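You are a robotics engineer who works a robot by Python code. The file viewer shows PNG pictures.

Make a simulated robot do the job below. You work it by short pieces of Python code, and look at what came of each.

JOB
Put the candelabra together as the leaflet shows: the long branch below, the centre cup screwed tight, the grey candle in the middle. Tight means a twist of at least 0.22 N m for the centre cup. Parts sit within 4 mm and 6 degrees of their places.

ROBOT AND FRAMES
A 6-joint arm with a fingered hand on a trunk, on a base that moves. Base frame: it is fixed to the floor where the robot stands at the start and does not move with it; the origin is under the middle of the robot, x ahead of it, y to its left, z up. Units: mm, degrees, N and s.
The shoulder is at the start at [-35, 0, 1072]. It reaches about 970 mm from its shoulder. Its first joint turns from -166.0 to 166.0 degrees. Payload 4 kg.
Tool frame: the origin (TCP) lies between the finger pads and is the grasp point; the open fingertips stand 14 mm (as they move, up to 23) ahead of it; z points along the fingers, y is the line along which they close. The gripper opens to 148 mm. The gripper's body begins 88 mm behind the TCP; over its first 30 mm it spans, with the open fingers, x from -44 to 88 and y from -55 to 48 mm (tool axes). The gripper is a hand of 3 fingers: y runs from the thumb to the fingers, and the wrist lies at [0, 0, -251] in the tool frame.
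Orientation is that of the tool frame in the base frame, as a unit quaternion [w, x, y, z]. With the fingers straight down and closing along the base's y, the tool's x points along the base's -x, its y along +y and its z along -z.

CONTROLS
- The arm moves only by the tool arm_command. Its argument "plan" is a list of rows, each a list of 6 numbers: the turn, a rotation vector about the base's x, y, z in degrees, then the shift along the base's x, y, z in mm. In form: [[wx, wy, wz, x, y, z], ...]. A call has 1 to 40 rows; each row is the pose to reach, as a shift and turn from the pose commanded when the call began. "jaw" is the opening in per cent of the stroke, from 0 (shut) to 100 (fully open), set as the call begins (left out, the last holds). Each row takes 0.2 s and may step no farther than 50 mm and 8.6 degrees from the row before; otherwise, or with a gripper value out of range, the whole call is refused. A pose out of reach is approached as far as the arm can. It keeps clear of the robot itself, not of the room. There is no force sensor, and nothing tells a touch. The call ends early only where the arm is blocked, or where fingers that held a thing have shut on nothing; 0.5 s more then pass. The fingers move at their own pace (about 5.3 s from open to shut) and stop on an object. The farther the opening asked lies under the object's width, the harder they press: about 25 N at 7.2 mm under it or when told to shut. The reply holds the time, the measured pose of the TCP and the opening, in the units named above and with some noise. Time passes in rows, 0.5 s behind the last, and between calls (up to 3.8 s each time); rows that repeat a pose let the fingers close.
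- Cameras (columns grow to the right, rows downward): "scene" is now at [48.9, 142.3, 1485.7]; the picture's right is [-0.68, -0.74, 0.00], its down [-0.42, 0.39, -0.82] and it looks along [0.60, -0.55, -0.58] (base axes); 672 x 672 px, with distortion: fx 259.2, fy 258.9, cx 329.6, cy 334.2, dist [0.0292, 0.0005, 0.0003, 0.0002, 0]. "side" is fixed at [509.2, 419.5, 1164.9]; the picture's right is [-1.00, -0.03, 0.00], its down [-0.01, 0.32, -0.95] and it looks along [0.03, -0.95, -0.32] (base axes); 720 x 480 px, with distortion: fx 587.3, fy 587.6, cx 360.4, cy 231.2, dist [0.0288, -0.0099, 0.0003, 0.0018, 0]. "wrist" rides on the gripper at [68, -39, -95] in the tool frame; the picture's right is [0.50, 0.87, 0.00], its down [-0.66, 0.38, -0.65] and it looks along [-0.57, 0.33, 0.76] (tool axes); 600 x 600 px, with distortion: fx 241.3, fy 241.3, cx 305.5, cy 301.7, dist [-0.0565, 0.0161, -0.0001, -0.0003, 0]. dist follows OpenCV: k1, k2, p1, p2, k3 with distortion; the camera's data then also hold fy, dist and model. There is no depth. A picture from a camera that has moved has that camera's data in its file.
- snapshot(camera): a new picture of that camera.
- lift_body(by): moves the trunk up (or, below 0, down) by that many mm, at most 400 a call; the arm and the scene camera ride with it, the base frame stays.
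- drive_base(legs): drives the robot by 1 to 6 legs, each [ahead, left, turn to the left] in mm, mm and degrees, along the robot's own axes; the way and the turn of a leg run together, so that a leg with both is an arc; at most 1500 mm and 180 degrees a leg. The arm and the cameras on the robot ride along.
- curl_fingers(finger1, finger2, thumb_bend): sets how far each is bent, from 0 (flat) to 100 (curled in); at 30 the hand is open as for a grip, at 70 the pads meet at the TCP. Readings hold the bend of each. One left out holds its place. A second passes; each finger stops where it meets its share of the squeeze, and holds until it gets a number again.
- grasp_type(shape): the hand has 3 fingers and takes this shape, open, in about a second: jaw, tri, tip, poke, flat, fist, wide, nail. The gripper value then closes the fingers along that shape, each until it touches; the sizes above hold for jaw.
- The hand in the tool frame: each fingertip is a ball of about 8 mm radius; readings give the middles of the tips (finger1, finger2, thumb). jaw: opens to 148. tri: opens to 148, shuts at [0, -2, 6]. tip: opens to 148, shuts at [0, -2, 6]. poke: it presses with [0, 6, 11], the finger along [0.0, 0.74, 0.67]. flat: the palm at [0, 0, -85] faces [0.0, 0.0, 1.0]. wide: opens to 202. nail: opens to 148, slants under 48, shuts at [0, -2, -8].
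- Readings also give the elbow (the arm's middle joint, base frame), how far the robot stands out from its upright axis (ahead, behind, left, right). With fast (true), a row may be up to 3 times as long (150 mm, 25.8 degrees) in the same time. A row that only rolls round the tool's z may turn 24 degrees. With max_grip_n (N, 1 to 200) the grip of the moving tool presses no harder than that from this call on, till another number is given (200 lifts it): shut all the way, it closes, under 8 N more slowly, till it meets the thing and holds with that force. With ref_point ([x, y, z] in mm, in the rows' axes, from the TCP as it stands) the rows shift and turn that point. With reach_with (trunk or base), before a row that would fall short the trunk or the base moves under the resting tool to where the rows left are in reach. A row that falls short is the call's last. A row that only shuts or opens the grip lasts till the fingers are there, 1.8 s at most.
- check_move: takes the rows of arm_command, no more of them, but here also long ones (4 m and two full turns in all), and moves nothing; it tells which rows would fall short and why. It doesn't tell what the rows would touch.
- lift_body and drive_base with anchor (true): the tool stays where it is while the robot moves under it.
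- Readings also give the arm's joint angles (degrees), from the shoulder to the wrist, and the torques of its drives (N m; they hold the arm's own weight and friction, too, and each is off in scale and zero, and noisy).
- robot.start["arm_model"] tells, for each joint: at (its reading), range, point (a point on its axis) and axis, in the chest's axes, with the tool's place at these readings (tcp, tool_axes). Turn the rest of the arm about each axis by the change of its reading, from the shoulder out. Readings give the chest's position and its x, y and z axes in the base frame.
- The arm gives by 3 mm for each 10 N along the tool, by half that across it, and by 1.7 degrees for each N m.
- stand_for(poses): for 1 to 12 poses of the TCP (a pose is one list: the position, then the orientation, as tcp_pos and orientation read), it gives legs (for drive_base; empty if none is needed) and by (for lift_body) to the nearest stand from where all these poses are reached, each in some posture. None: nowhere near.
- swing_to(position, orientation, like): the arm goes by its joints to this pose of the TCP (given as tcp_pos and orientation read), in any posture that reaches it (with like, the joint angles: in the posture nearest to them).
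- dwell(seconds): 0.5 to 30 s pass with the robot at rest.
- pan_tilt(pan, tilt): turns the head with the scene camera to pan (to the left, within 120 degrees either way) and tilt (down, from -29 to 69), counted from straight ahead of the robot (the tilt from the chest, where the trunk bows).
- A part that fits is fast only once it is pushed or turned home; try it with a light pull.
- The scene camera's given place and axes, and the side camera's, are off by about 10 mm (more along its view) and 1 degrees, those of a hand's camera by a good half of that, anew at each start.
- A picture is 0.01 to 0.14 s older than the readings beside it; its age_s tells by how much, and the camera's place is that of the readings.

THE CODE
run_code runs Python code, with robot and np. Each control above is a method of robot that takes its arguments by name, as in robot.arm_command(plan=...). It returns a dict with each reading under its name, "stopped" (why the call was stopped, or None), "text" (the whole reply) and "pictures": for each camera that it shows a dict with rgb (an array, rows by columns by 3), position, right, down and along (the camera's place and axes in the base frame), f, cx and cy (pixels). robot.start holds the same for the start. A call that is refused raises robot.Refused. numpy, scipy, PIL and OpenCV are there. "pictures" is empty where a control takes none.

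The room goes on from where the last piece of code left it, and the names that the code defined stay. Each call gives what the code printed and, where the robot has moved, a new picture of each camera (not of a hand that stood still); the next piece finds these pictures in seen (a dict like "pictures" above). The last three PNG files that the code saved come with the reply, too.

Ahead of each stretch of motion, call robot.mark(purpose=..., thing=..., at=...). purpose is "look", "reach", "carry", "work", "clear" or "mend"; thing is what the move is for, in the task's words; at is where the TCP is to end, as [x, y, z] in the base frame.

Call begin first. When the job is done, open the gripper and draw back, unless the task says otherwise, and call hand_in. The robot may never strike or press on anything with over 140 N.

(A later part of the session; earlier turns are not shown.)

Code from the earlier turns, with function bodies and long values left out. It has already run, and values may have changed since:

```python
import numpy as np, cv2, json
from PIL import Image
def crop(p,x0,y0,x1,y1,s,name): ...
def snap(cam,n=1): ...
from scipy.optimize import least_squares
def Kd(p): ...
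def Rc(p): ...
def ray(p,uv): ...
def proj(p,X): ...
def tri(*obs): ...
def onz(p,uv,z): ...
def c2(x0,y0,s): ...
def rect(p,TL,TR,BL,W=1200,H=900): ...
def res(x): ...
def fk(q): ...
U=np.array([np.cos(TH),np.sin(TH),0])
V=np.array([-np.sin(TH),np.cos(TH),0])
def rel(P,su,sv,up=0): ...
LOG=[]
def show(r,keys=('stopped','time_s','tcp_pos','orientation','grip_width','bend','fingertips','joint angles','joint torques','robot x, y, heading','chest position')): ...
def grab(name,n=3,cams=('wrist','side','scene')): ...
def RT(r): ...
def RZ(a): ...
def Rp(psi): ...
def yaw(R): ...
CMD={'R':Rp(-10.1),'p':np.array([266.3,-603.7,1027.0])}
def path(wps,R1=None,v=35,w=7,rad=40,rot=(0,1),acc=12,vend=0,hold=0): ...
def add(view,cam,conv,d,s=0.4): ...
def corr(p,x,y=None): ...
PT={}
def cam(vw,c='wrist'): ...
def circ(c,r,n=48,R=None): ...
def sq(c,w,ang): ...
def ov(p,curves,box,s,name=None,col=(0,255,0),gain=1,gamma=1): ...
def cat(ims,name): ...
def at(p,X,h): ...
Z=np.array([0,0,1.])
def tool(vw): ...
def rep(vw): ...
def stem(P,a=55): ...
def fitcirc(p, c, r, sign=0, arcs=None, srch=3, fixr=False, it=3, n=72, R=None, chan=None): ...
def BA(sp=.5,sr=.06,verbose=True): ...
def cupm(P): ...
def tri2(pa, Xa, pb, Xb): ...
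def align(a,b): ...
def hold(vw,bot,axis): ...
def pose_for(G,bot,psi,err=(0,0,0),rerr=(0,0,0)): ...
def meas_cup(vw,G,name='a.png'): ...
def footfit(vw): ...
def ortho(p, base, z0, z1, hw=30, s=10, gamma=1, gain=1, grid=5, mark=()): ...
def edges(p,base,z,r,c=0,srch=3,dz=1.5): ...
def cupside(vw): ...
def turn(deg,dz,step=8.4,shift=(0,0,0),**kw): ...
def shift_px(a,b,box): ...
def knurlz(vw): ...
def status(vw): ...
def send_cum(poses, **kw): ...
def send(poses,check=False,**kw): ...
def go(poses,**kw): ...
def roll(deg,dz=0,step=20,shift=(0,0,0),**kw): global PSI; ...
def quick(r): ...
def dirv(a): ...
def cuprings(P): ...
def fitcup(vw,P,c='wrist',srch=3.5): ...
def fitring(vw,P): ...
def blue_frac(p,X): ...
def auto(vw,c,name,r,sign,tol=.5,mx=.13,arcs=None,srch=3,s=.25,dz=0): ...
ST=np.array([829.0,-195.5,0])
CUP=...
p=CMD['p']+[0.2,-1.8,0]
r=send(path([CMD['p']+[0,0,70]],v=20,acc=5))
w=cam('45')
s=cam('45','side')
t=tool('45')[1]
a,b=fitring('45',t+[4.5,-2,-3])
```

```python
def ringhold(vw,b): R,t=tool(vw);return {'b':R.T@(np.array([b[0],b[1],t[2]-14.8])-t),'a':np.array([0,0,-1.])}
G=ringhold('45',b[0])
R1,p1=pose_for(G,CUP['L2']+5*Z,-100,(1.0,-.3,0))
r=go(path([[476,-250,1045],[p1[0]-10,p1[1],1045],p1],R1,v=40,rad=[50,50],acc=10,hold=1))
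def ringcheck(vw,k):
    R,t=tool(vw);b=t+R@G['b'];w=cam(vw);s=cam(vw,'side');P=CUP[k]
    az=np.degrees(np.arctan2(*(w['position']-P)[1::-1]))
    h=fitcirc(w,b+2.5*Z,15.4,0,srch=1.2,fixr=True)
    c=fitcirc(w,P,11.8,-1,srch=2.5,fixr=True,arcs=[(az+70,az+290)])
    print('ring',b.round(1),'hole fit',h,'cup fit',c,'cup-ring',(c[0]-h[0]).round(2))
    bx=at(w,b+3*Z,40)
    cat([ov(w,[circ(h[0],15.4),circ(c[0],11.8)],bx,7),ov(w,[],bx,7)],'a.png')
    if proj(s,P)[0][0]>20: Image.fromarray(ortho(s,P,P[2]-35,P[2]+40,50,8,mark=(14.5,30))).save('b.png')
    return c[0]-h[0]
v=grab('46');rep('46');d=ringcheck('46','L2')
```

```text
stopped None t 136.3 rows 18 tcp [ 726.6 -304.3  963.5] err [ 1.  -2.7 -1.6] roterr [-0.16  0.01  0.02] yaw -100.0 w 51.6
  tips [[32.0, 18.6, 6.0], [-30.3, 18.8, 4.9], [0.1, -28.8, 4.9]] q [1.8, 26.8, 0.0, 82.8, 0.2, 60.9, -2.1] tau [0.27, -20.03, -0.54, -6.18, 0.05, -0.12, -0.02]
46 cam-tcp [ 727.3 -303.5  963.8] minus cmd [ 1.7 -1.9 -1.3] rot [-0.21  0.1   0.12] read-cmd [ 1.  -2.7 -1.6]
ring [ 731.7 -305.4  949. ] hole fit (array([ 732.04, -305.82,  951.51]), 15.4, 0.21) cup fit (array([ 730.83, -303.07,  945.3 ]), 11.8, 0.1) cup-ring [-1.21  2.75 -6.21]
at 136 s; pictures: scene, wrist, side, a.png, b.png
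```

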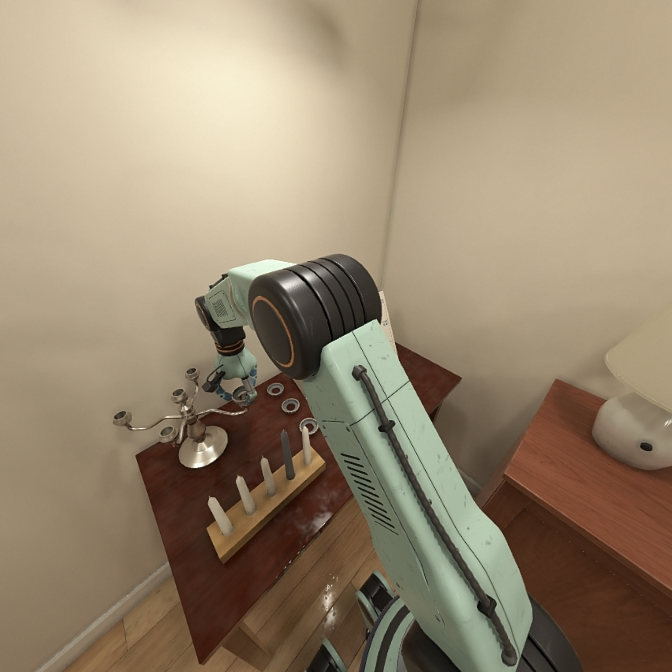

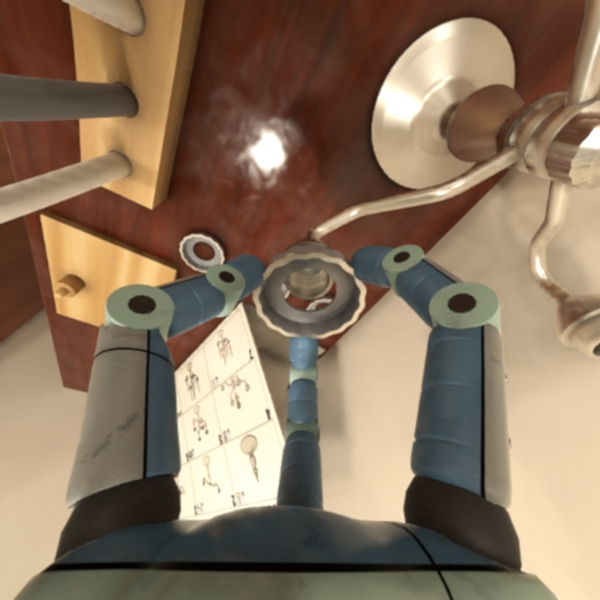

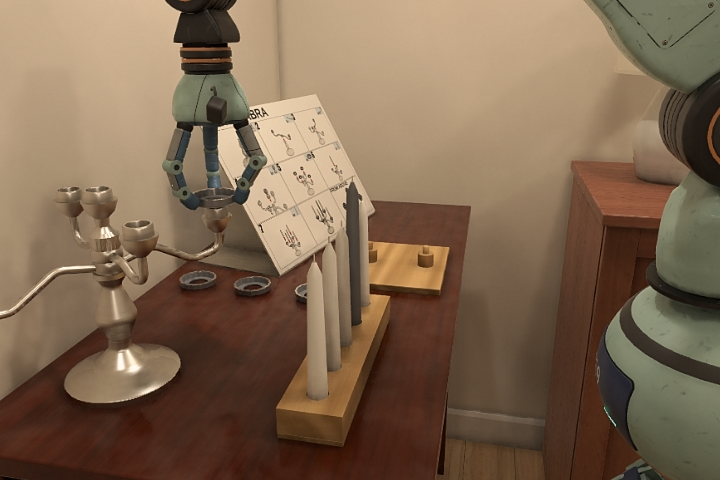

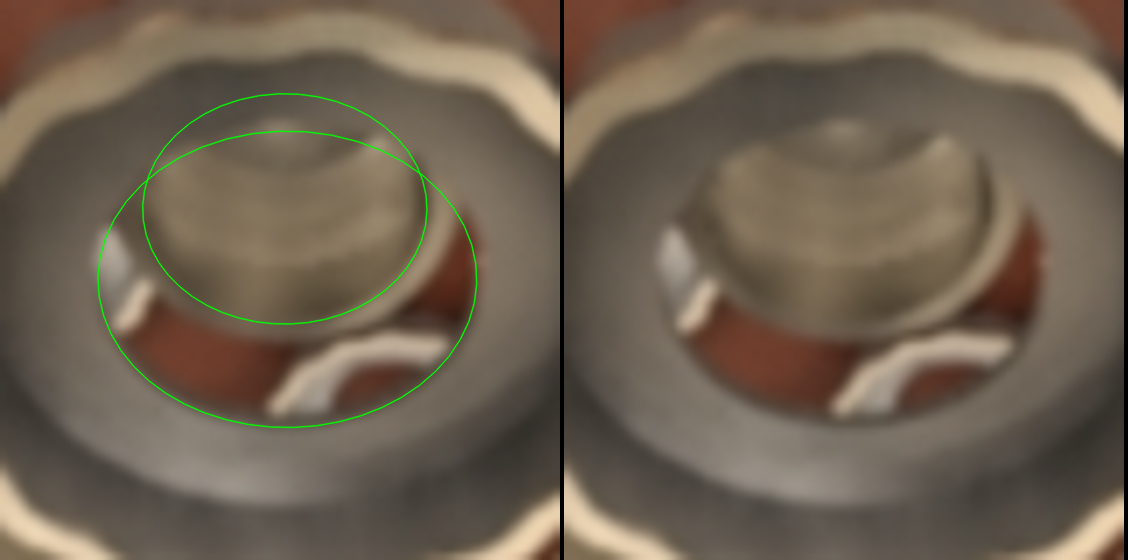

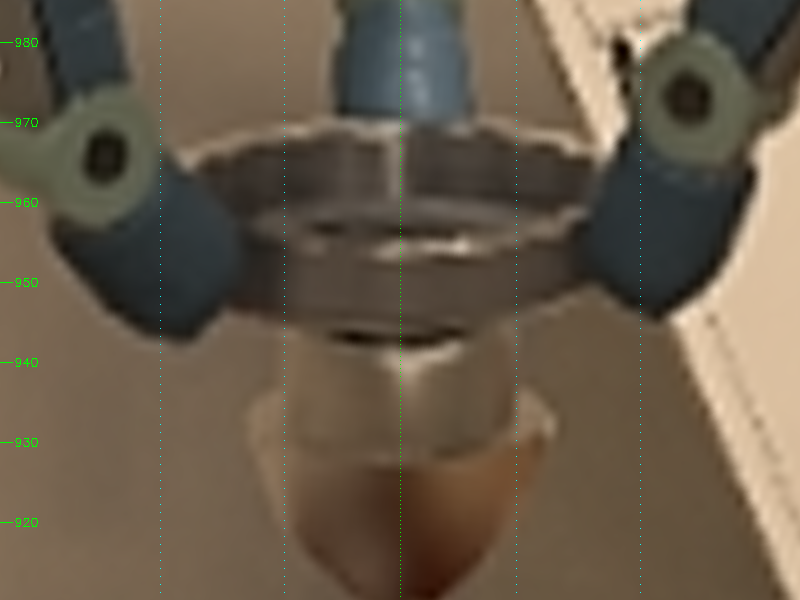

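```python
def ringdown(d,dz):
    p0=CMD['p'].copy()
    return send([(CMD['R'],p0+[d[0],d[1],-dz*f]) for f in (0.02,.12,.27,.45,.65,.85,1)])
r=ringdown((-0.9,2.2),15.3)
v=grab('47');rep('47');d=ringcheck('47','L2')
```

```text
stopped None t 138.0 rows 7 tcp [ 725.4 -299.9  949.9] err [ 0.7 -0.5  0.1] roterr [-0.16  0.01  0.02] yaw -100.0 w 51.6
  tips [[31.8, 19.5, 4.5], [-31.2, 18.9, 4.8], [0.1, -28.8, 4.9]] q [1.4, 27.5, 0.0, 84.2, 0.0, 58.7, -1.6] tau [-1.42, -18.99, -0.55, -5.67, 0.42, 0.04, 0.02]
47 cam-tcp [ 726.  -299.7  949. ] minus cmd [ 1.3 -0.3 -0.9] rot [-0.11  0.18  0.17] read-cmd [ 0.7 -0.5  0.1]
ring [ 730.4 -301.6  934.1] hole fit (array([ 729.83, -300.95,  936.63]), 15.4, 0.21) cup fit (array([ 729.8 , -301.96,  945.3 ]), 11.8, 0.06) cup-ring [-0.03 -1.01  8.67]
at 138 s; pictures: scene, wrist, side, a.png, b.png
```

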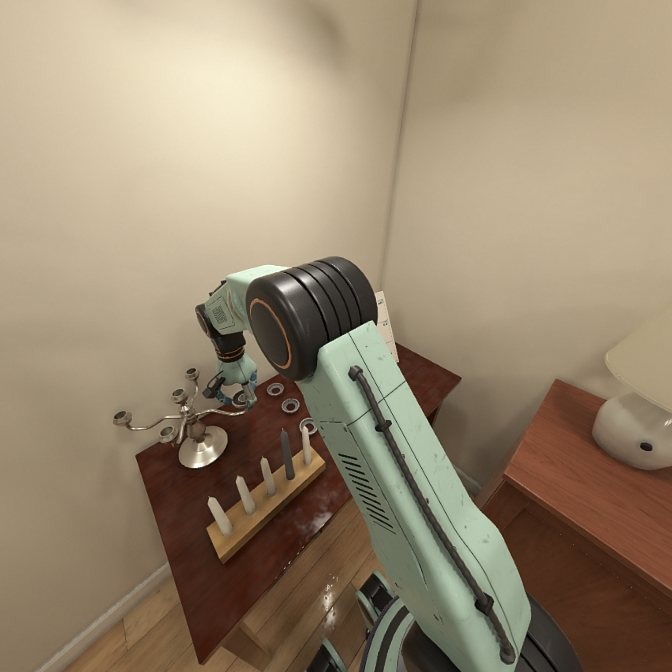

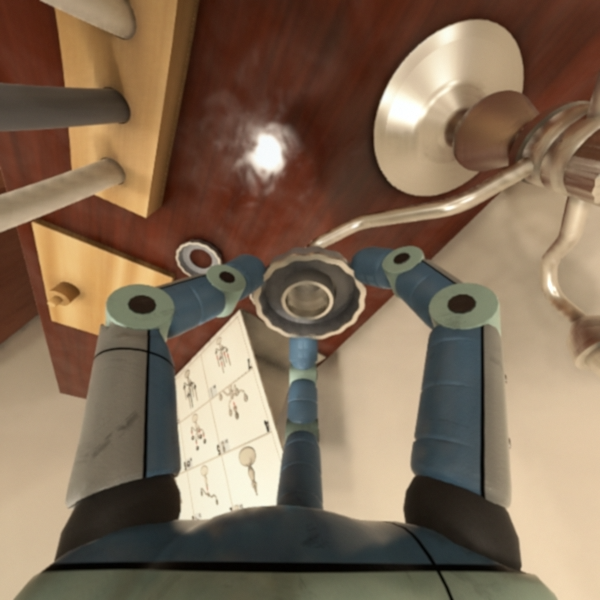

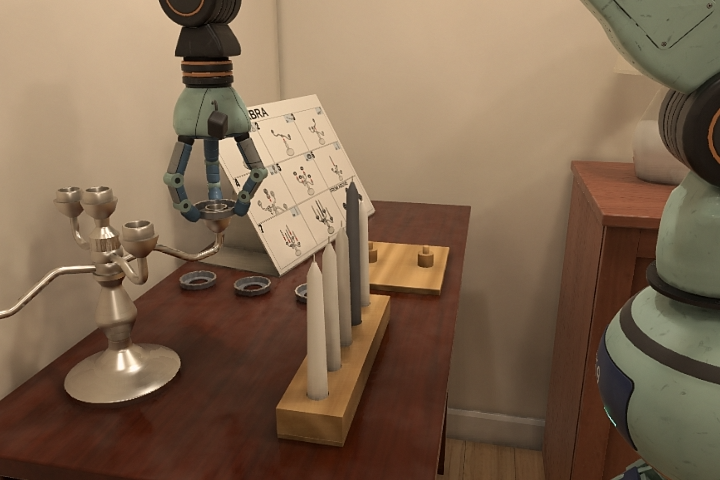

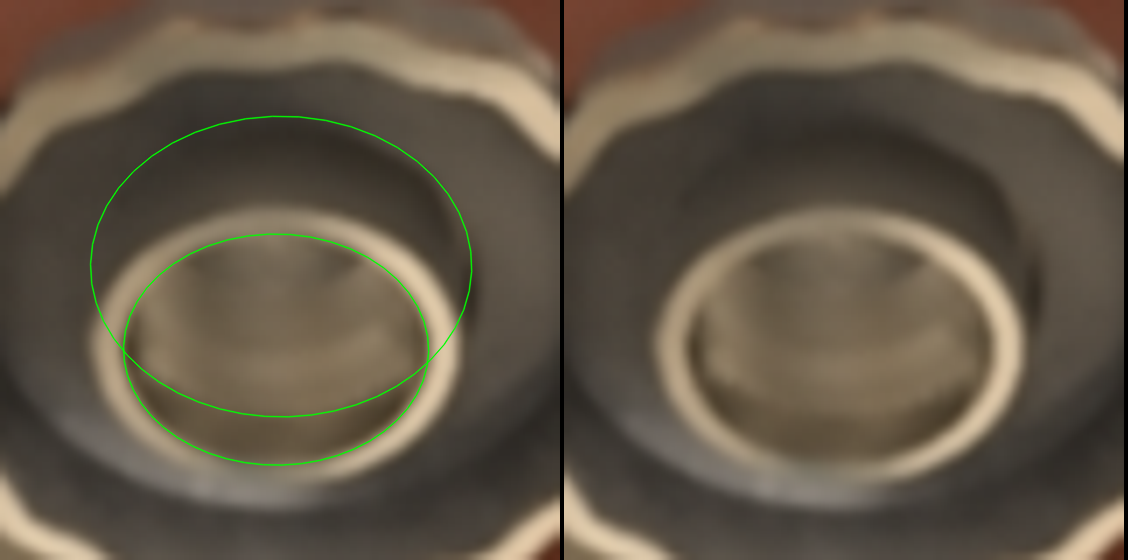

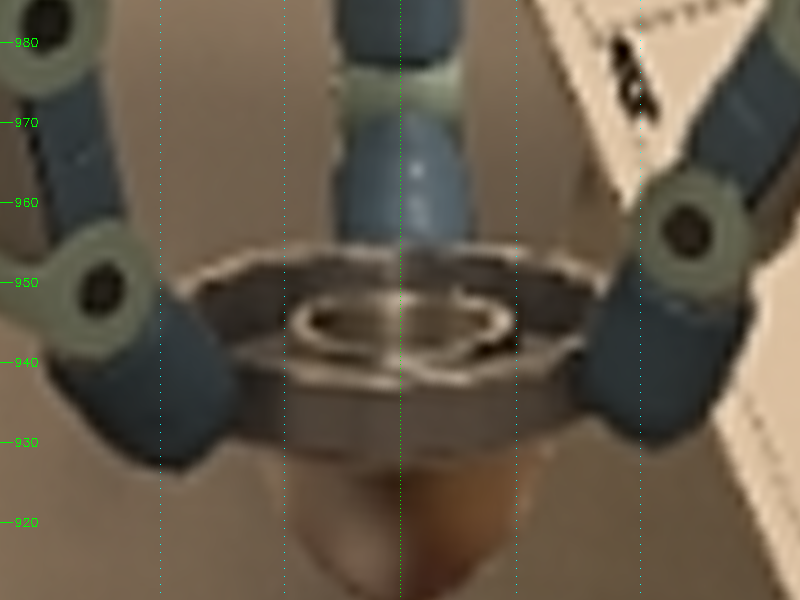

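```python
robot.mark(purpose='clear',thing='first ring',at=[726,-300,1000])
r=send([(CMD['R'],CMD['p']+[0.3,-0.7,0])],jaw=53)
v=grab('48');Image.fromarray(ortho(cam('48','side'),CUP['L2'],910,985,50,8,mark=(14.5,30))).save('b.png')
robot.mark(purpose='reach',thing='second ring',at=[622.6,-429.3,774.5])
H=np.array([621.6,-428.8,0])
r=go(path([CMD['p']+[0,0,55],H+[10,10,995],H+812*Z],-115,v=38,rad=[25,55],acc=8,rot=(.15,.8),hold=1))
def ringlook(vw,P,name='a.png'):
    v=grab(vw);rep(vw);w=cam(vw);a,b=fitring(vw,P);t=tool(vw)[1];print(a,b,'ring-tool',(a[0]-t).round(1))
    ov(w,[circ(a[0],30),circ(b[0],b[1])],at(w,a[0],90),4,name);return a,b
a,b=ringlook('49',PT['ring3'])
```

```text
stopped None t 139.2 rows 1 tcp [ 725.4 -299.7  949.9] err [0.4 0.4 0.1] roterr [-0.07  0.09  0.02] yaw -100.0 w 79.0
  tips [[40.8, 23.7, 6.5], [-41.4, 24.8, 7.0], [0.1, -47.1, 5.5]] q [1.4, 27.5, 0.0, 84.2, 0.1, 58.7, -1.7] tau [0.16, -19.86, -0.44, -6.61, -0.02, 0.01, 0.03]
stopped None t 142.7 rows 16 tcp [ 622.2 -431.6  810.1] err [ 0.6 -2.8 -1.9] roterr [ 0.1   0.06 -0.  ] yaw -115.0 w 78.9
  tips [[40.8, 23.7, 6.5], [-41.4, 24.8, 7.0], [0.1, -47.1, 5.5]] q [18.3, 34.1, 0.0, 100.6, 5.2, 36.3, -7.4] tau [1.11, -19.09, -0.45, -4.52, 0.03, -0.06, 0.02]
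49 cam-tcp [ 623.2 -430.7  810.3] minus cmd [ 1.6 -1.9 -1.7] rot [ 0.01 -0.01 -0.01] read-cmd [ 0.6 -2.8 -1.9]
(array([ 621.89, -428.94,  771.5 ]), 30, 0.26) (array([ 621.83, -429.05,  762.2 ]), np.float64(15.2), 0.05) ring-tool [ -1.3   1.7 -38.8]
a.png (210, 169, 390, 349) 4
at 143 s; pictures: scene, wrist, side, b.png, a.png
```

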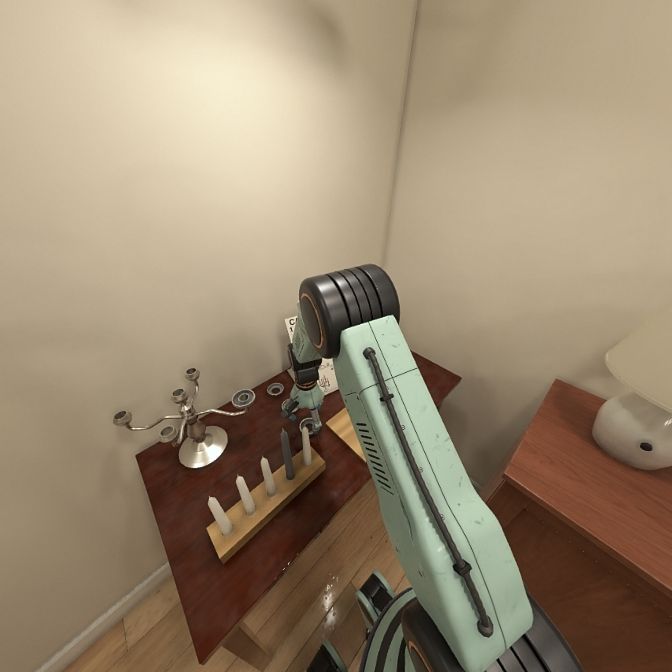

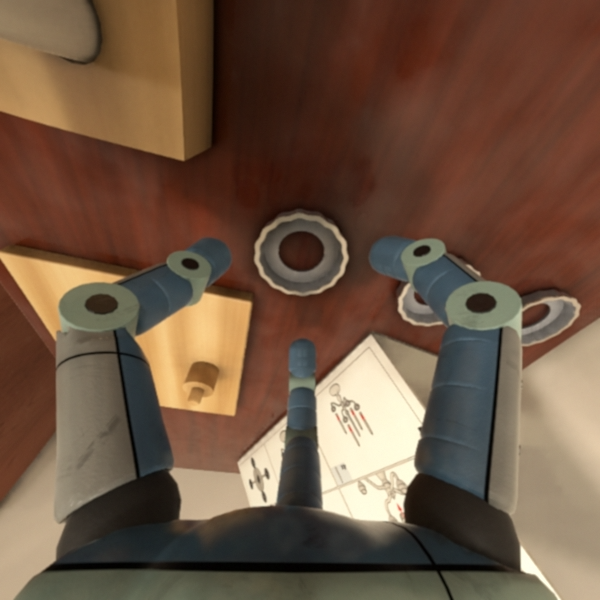

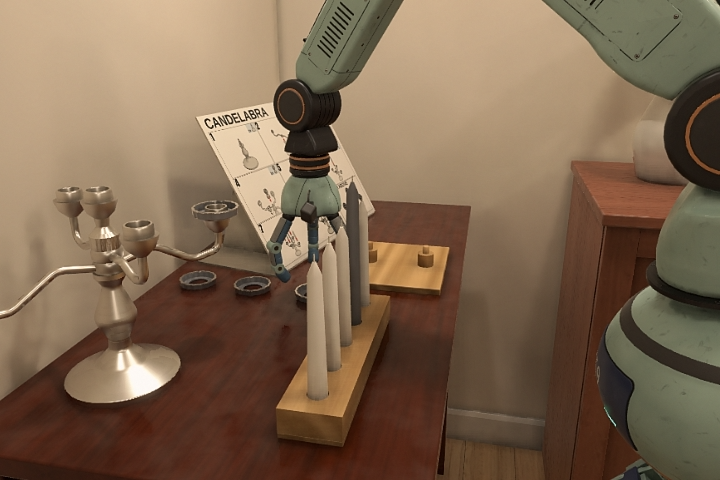

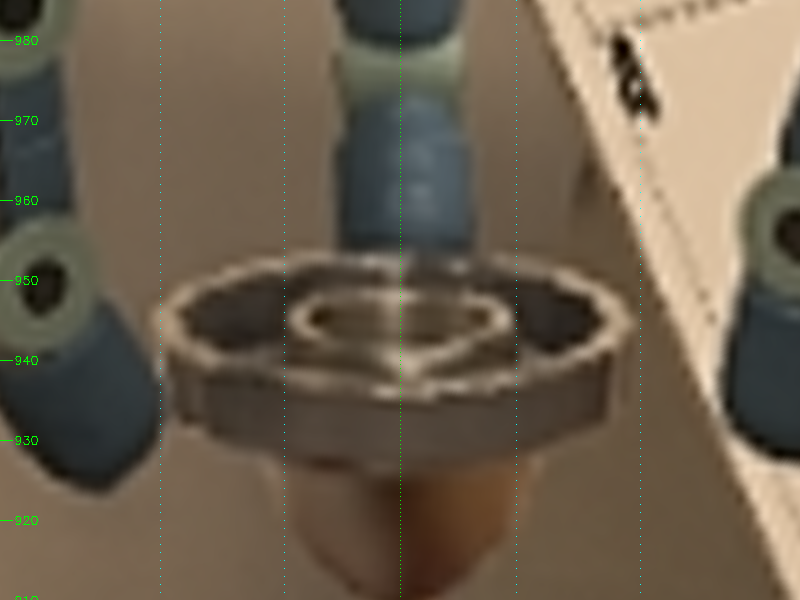

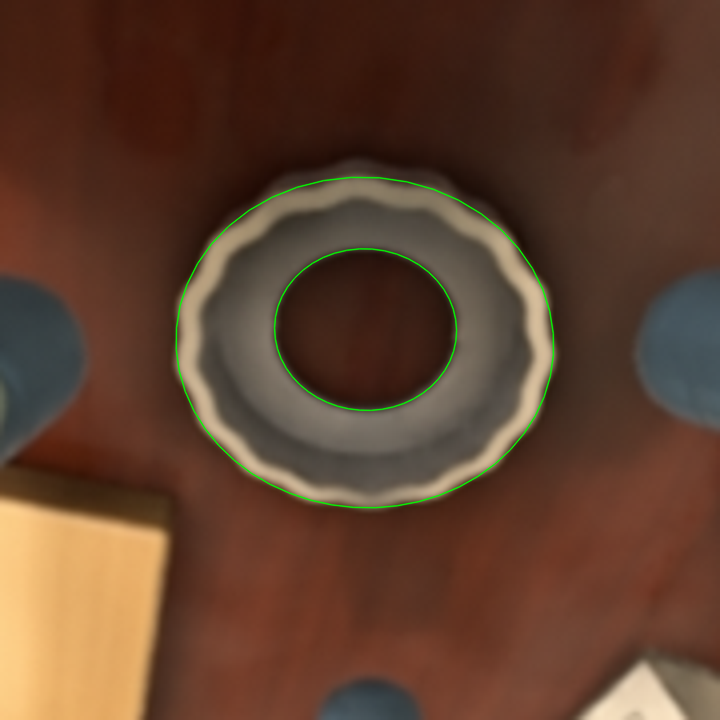

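```python
def ringpick(dxy,z,name,dest,vw):
    global G
    p=CMD['p']+[dxy[0],dxy[1],0];p[2]=z
    r=go(path([p],v=12,acc=4));grab(vw+'a',1,('wrist',));rep(vw+'a')
    zz=(tool(vw+'a')[1][2]+r['tcp_pos'][2])/2
    r=send([(CMD['R'],CMD['p']+[0,0,np.clip(774.5-zz,-1.5,1)*.7])]*3,jaw=0)
    if not 46<r['grip_width']<64: raise RuntimeError('grip')
    robot.mark(purpose='carry',thing=name,at=(CUP[dest]+3.5*Z).tolist())
    r=send(path([CMD['p']+[0,0,60]],v=20,acc=5))
    grab(vw);rep(vw);R,t=tool(vw);tp=np.array(r['fingertips'])[:,:2]
    c=least_squares(lambda x:np.linalg.norm(tp-x[:2],axis=1)-x[2],[0,0,34]).x
    a,b=fitring(vw,t+R@[c[0],c[1],3]);print(c.round(1),a,b,(a[0]-t).round(1));w=cam(vw);s=cam(vw,'side')
    cat([ov(w,[circ(a[0],30),circ(b[0],b[1])],at(w,a[0],100),3.5),ov(s,[circ(a[0],30)],at(s,a[0]+10*Z,50),6,gamma=.7)],'a.png')
    G=ringhold(vw,(a[0]+b[0])/2);print(G)
ringpick((-0.6,0.6),775.2,'second ring','S1','50')
```

```text
stopped None t 144.2 rows 6 tcp [ 621.9 -430.   775.8] err [ 0.9 -1.8  0.6] roterr [-0.06  0.1  -0.  ] yaw -115.0 w 78.9
  tips [[40.8, 23.7, 6.5], [-41.4, 24.8, 7.0], [0.1, -47.1, 5.5]] q [18.0, 38.1, 0.0, 100.5, 5.7, 32.3, -7.7] tau [0.36, -18.56, -0.53, -3.82, -0.05, 0.03, 0.04]
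50a cam-tcp [ 623.4 -429.4  776. ] minus cmd [ 2.4 -1.2  0.8] rot [-0.01 -0.03  0.01] read-cmd [ 0.9 -1.8  0.6]
stopped None t 145.3 rows 3 tcp [ 622.1 -430.1  775.8] err [ 1.1 -1.9  1.6] roterr [-0.04 -0.16 -0.  ] yaw -115.0 w 59.8
  tips [[32.6, 19.5, 5.8], [-34.3, 20.1, 6.0], [-0.3, -35.4, 6.7]] q [18.0, 38.1, 0.0, 100.6, 5.6, 32.1, -7.7] tau [0.85, -18.44, -0.29, -3.38, 0.05, 0.23, -0.04]
stopped None t 146.8 rows 6 tcp [ 622.5 -428.9  834.1] err [ 1.5 -0.7 -0.1] roterr [ 0.06 -0.1  -0.  ] yaw -115.0 w 53.5
  tips [[30.5, 16.7, 4.2], [-30.7, 18.4, 4.5], [0.2, -33.7, 5.0]] q [18.2, 31.4, 0.0, 100.9, 5.0, 38.6, -7.0] tau [1.12, -18.63, -0.53, -5.18, -0.02, 0.1, 0.04]
50 cam-tcp [ 623.9 -427.5  833.6] minus cmd [ 2.9  0.7 -0.6] rot [ 0.05 -0.06 -0.01] read-cmd [ 1.5 -0.7 -0.1]
[-0.6  1.1 34.8] (array([ 624.07, -430.58,  830.64]), 30, 0.36) (array([ 623.89, -430.68,  821.34]), np.float64(15.59), 0.08) [ 0.2 -3.1 -3. ]
{'b': array([-2.77560496,  1.41845311, 14.79754922]), 'a': array([ 0.,  0., -1.])}
at 147 s; pictures: scene, wrist, side, a.png
```

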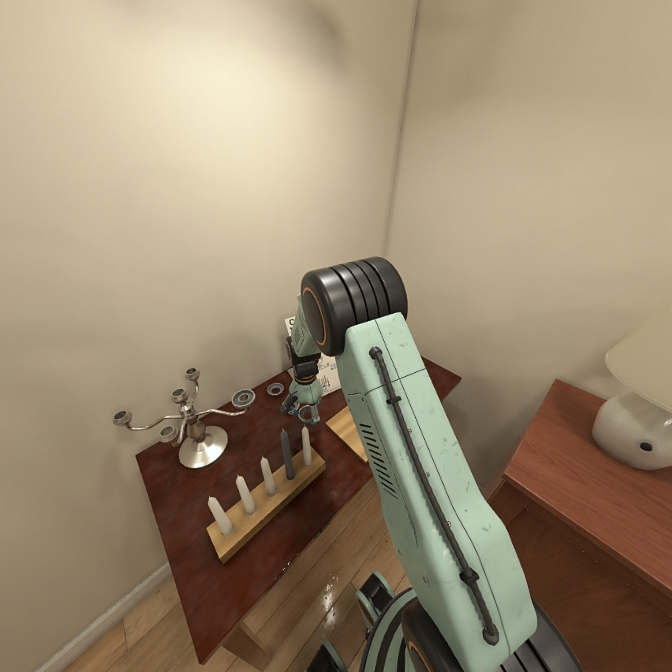

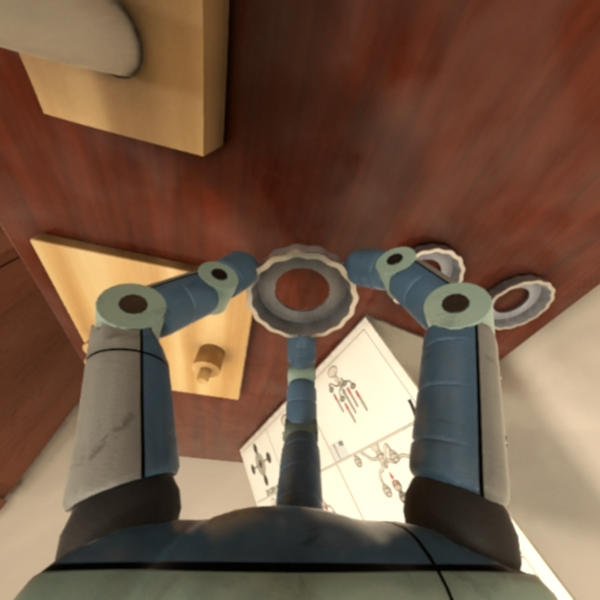

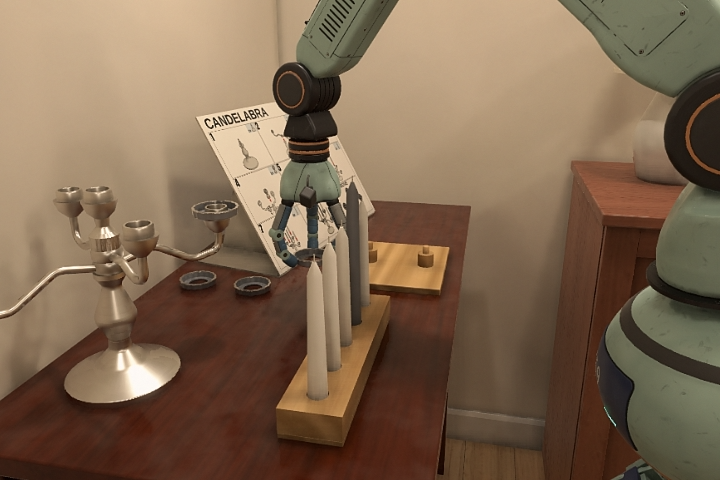

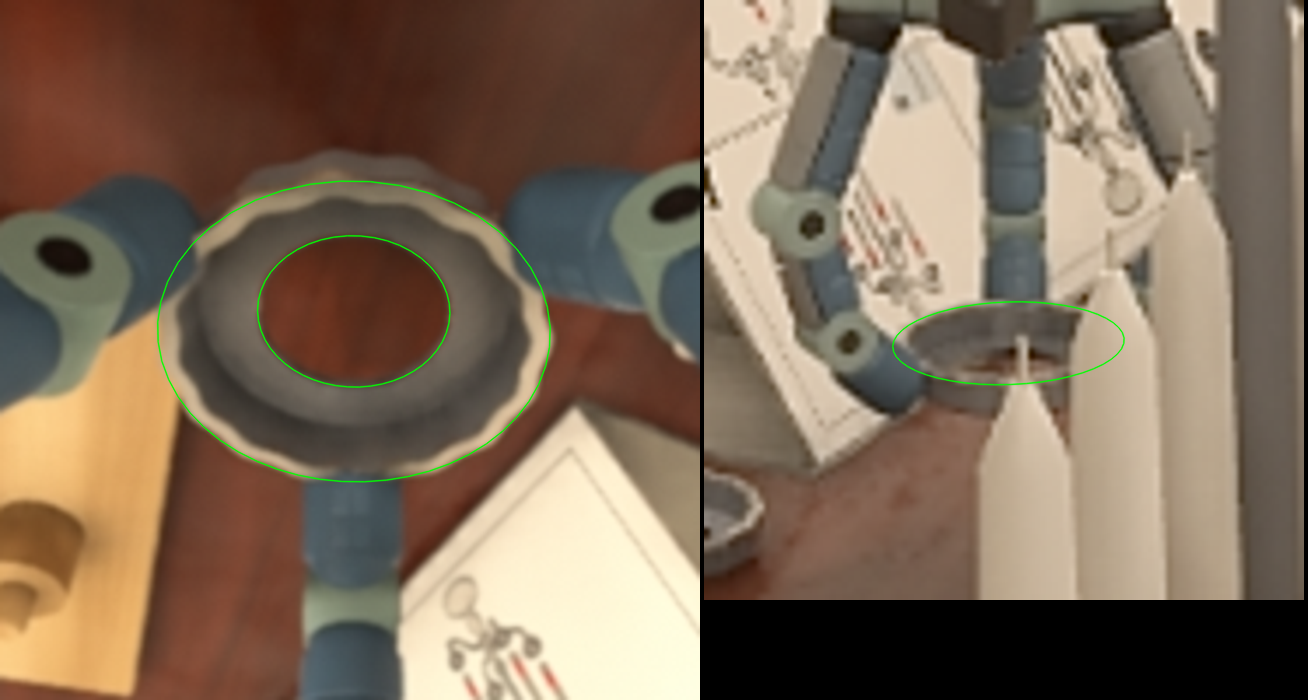

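```python
def fixG(G,dz=1.3):
    c=np.array([69,-38,-99.]);f=1-dz/(G['b'][2]-6-c[2]);G['b']=np.r_[c[:2]+(G['b'][:2]-c[:2])*f,G['b'][2]-dz];return G
G=fixG(G);print(G)
R1,p1=pose_for(G,CUP['S1']+5*Z,-115,(1.3,-.5,-.5))
r=go(path([[628,-420,1050],[p1[0]-5,p1[1]-10,1050],p1],R1,v=40,rad=[70,45],acc=10,hold=1))
v=grab('51');rep('51');d=ringcheck('51','S1')
```

```text
{'b': array([-1.91001676,  0.94308062, 13.49754922]), 'a': array([ 0.,  0., -1.])}
stopped None t 150.9 rows 20 tcp [ 759.6 -126.6  995.8] err [ 0.6  0.2 -1. ] roterr [ 0.1   0.06 -0.  ] yaw -115.0 w 53.5
  tips [[29.9, 15.6, 6.0], [-31.3, 16.8, 5.0], [0.2, -33.7, 5.0]] q [-16.8, 29.1, 0.0, 73.7, -2.9, 67.9, 32.5] tau [-0.62, -20.97, -0.27, -6.71, 0.04, -0.03, 0.0]
51 cam-tcp [ 760.8 -127.   995.4] minus cmd [ 1.9 -0.2 -1.4] rot [0.14 0.11 0.01] read-cmd [ 0.6  0.2 -1. ]
ring [ 760.8 -129.1  981.9] hole fit (array([ 760.61, -128.85,  984.4 ]), 15.4, 0.13) cup fit (array([ 759.28, -128.83,  977.8 ]), 11.8, 0.09) cup-ring [-1.33  0.02 -6.6 ]
at 151 s; pictures: scene, wrist, side, a.png, b.png
```

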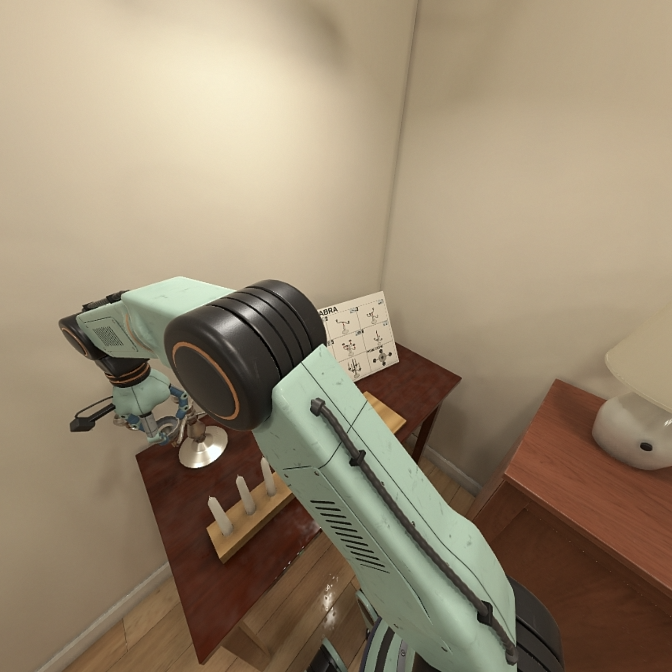

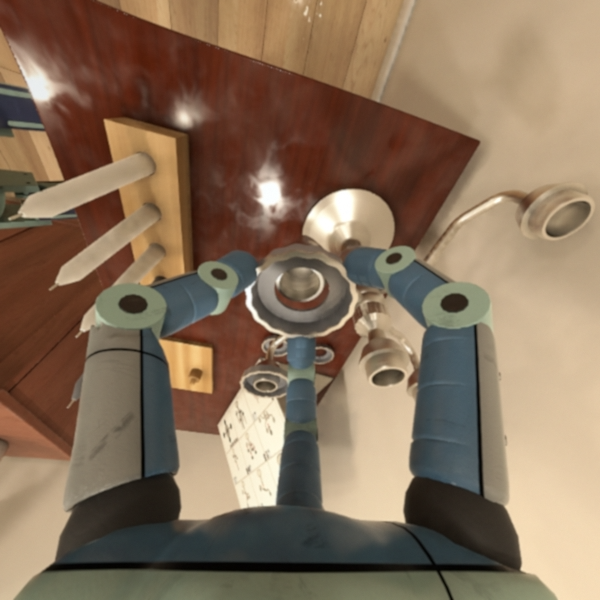

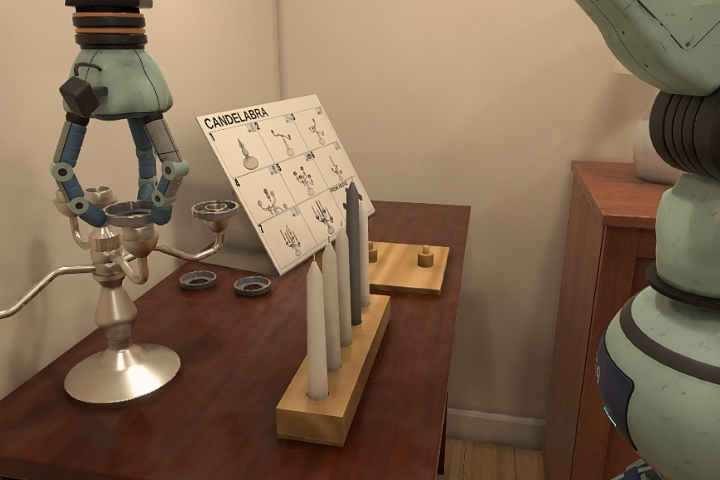

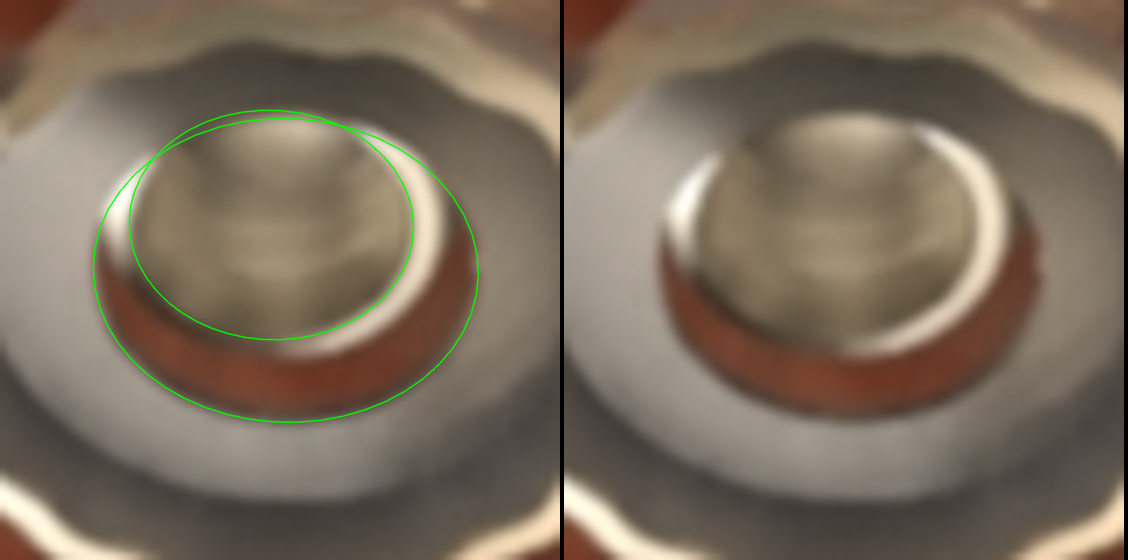

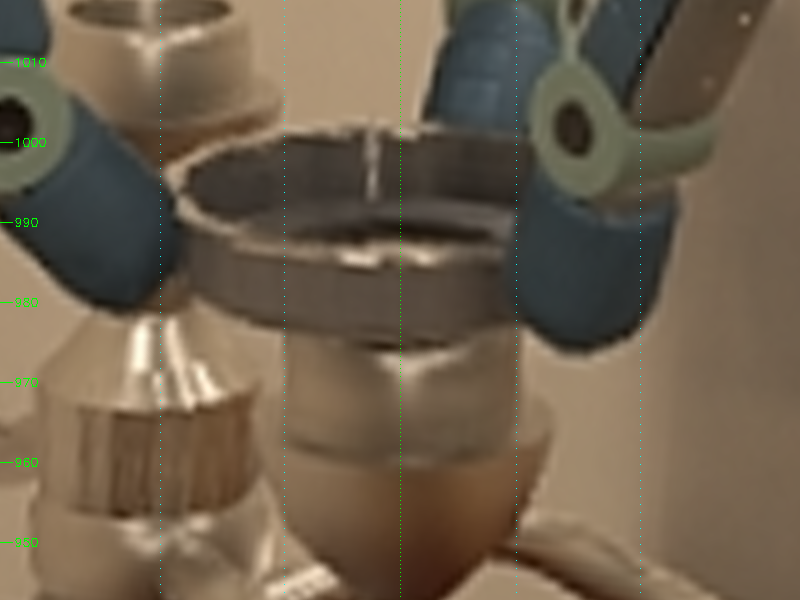

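```python
def ringset(dxy,dz,k,name,vw):
    r=ringdown(dxy,dz);grab(vw);rep(vw);d=ringcheck(vw,k)
    if np.abs(d[:2]).max()>2.2: raise RuntimeError('look')
    robot.mark(purpose='clear',thing=name,at=(CMD['p']+55*Z).tolist())
    r=send([(CMD['R'],CMD['p'])],jaw=52);grab(vw+'b')
    w=cam(vw+'b');P=CUP[k];print('seated ring',fitcirc(w,P,30,0,srch=3))
    cat([ov(w,[circ(P,30),circ(P,11.8)],at(w,P,75),4)]+([ortho(cam(vw+'b','side'),P,P[2]-35,P[2]+40,45,8,mark=(14.5,30))] if k!='L1' else []),'c.png')
ringset((-1.0,-0.2),15.7,'S1','second ring','52')
```

```text
stopped None t 152.8 rows 7 tcp [ 759.4 -128.2  981.5] err [ 1.4 -1.2  0.4] roterr [ 0.25  0.03 -0.  ] yaw -115.0 w 53.5
  tips [[29.9, 15.6, 6.0], [-31.3, 16.8, 5.0], [0.2, -33.7, 5.0]] q [-16.6, 29.8, 0.0, 75.3, -2.9, 65.7, 32.5] tau [-1.16, -19.95, -0.2, -6.67, 0.01, -0.06, 0.03]
52 cam-tcp [ 759.8 -126.3  979.2] minus cmd [ 1.8  0.7 -1.9] rot [0.15 0.08 0.03] read-cmd [ 1.4 -1.2  0.4]
ring [ 759.8 -128.3  965.7] hole fit (array([ 759.58, -128.53,  968.18]), 15.4, 0.2) cup fit (array([ 759.04, -127.27,  977.8 ]), 11.8, 0.04) cup-ring [-0.54  1.26  9.62]
stopped None t 154.1 rows 1 tcp [ 759.4 -128.1  981.6] err [ 1.4 -1.1  0.5] roterr [ 0.25  0.03 -0.  ] yaw -115.0 w 77.1
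  tips [[39.8, 23.1, 6.5], [-40.0, 22.6, 5.8], [0.3, -45.6, 6.5]] q [-16.7, 29.8, 0.0, 75.3, -2.9, 65.7, 32.5] tau [-0.82, -20.17, -0.38, -6.88, 0.04, -0.04, 0.03]
seated ring (array([ 758.47, -129.15,  977.8 ]), np.float64(28.07), 0.45)
at 154 s; pictures: scene, wrist, side, a.png, b.png, c.png
```

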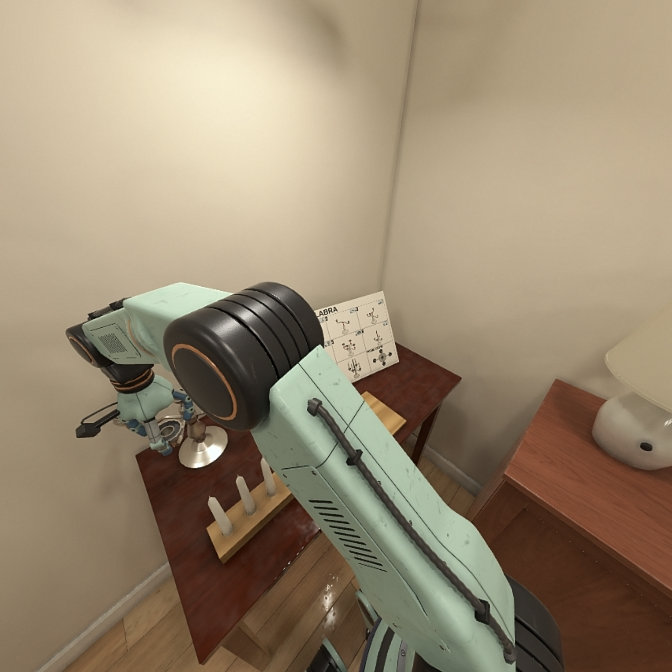

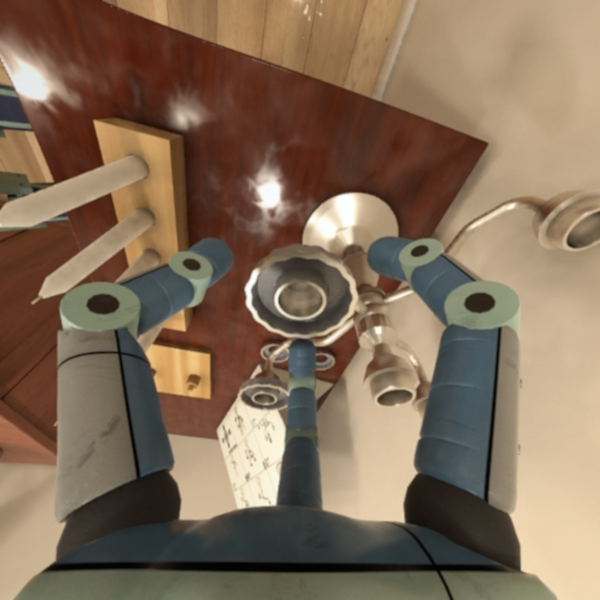

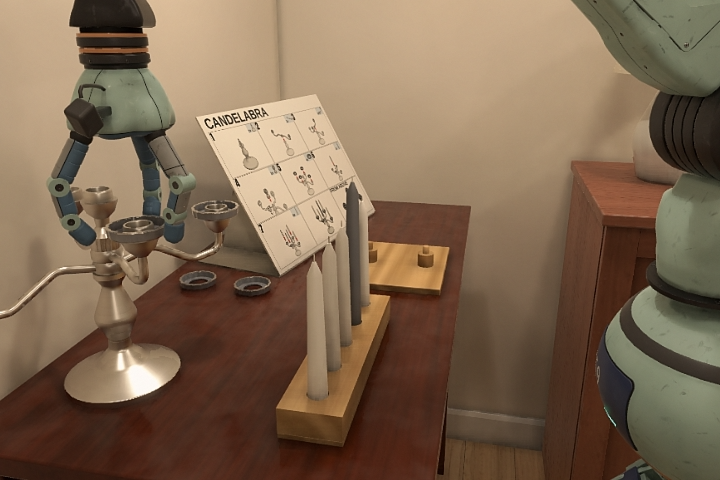

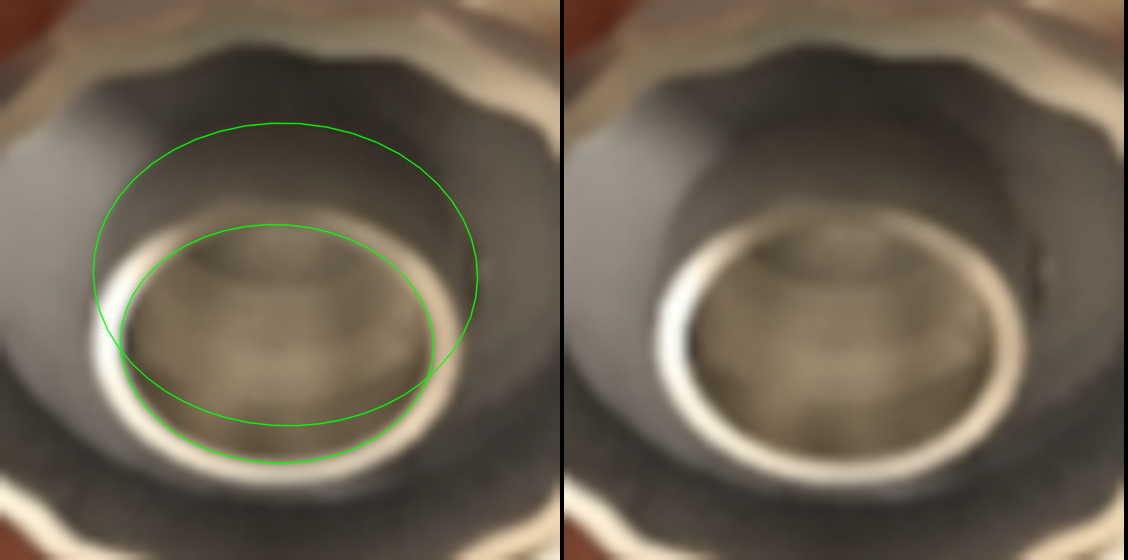

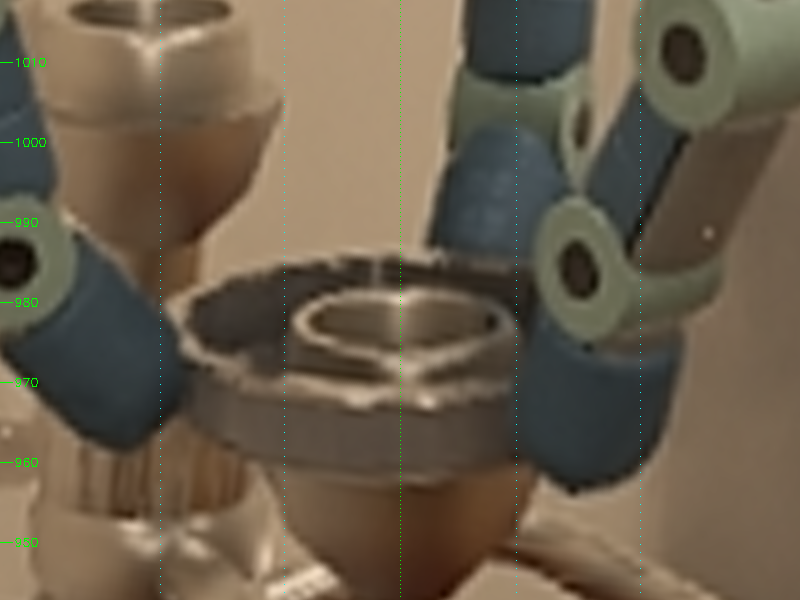

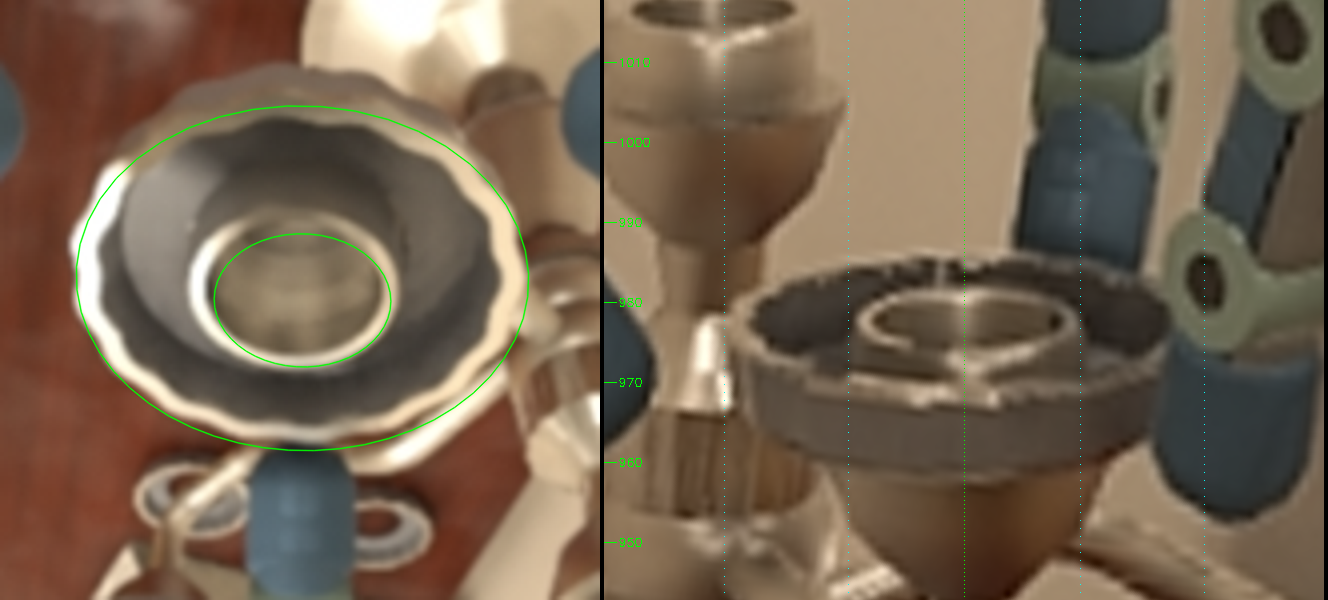

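```python
robot.mark(purpose='reach',thing='third ring',at=[725.3,-452.6,774.5])
r=go(path([CMD['p']+[0,0,62],[670,-400,1040]],-115,v=40,rad=[25],acc=9))
r=robot.lift_body(by=85,anchor=True);LOG.append(r);print(r['text'])
def shoulder(r): return np.array(r['chest position'])+np.array(r['chest axes']).T@[30,0,0]
sh=shoulder(r);print(sh,sh@U,sh@V)
```

```text
stopped None t 157.2 rows 14 tcp [ 671.1 -402.2 1039.3] err [ 1.1 -2.2 -0.7] roterr [ 0.25  0.03 -0.  ] yaw -115.0 w 77.1
  tips [[39.8, 23.1, 6.5], [-40.0, 22.6, 5.8], [0.3, -45.6, 6.5]] q [14.1, 19.3, 0.0, 82.9, 2.7, 68.5, -0.1] tau [-0.05, -17.93, 0.0, -6.48, -0.06, -0.02, 0.0]
time_s: 159.2
tcp_pos: [669.0, -401.0, 1037.6]
orientation: [-0.002, 0.843, 0.537, 0.001]
grip_width: 77.1
shape: jaw
bend: [49.0, 49.0, 49.0]
fingertips: [[39.8, 23.1, 6.5], [-40.0, 22.6, 5.8], [0.3, -45.6, 6.5]]
joint angles: [13.9, 26.2, 0.0, 95.8, 1.5, 53.5, 0.1]
joint torques: [0.87, -17.47, -0.2, -6.4, 0.06, 0.14, -0.04]
elbow: [397.4, -278.1, 1464.1]
trunk travel left (down, up): [-310.0, 7.0]
robot x, y, heading: [198.7, -192.9, -10.1]
stands out: [560.0, 260.0, 365.0, 260.0]
chest position: [160.0, -184.7, 1165.0]
chest axes: [[0.9812, -0.1755, -0.0809], [0.176, 0.9844, 0.0], [0.0796, -0.0142, 0.9967]]
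head pan, tilt: [-42.5, 35.2]
[ 189.436 -189.965 1162.573] 219.54511757011906 -154.18378861645147
at 159 s; pictures: scene, wrist, side
```

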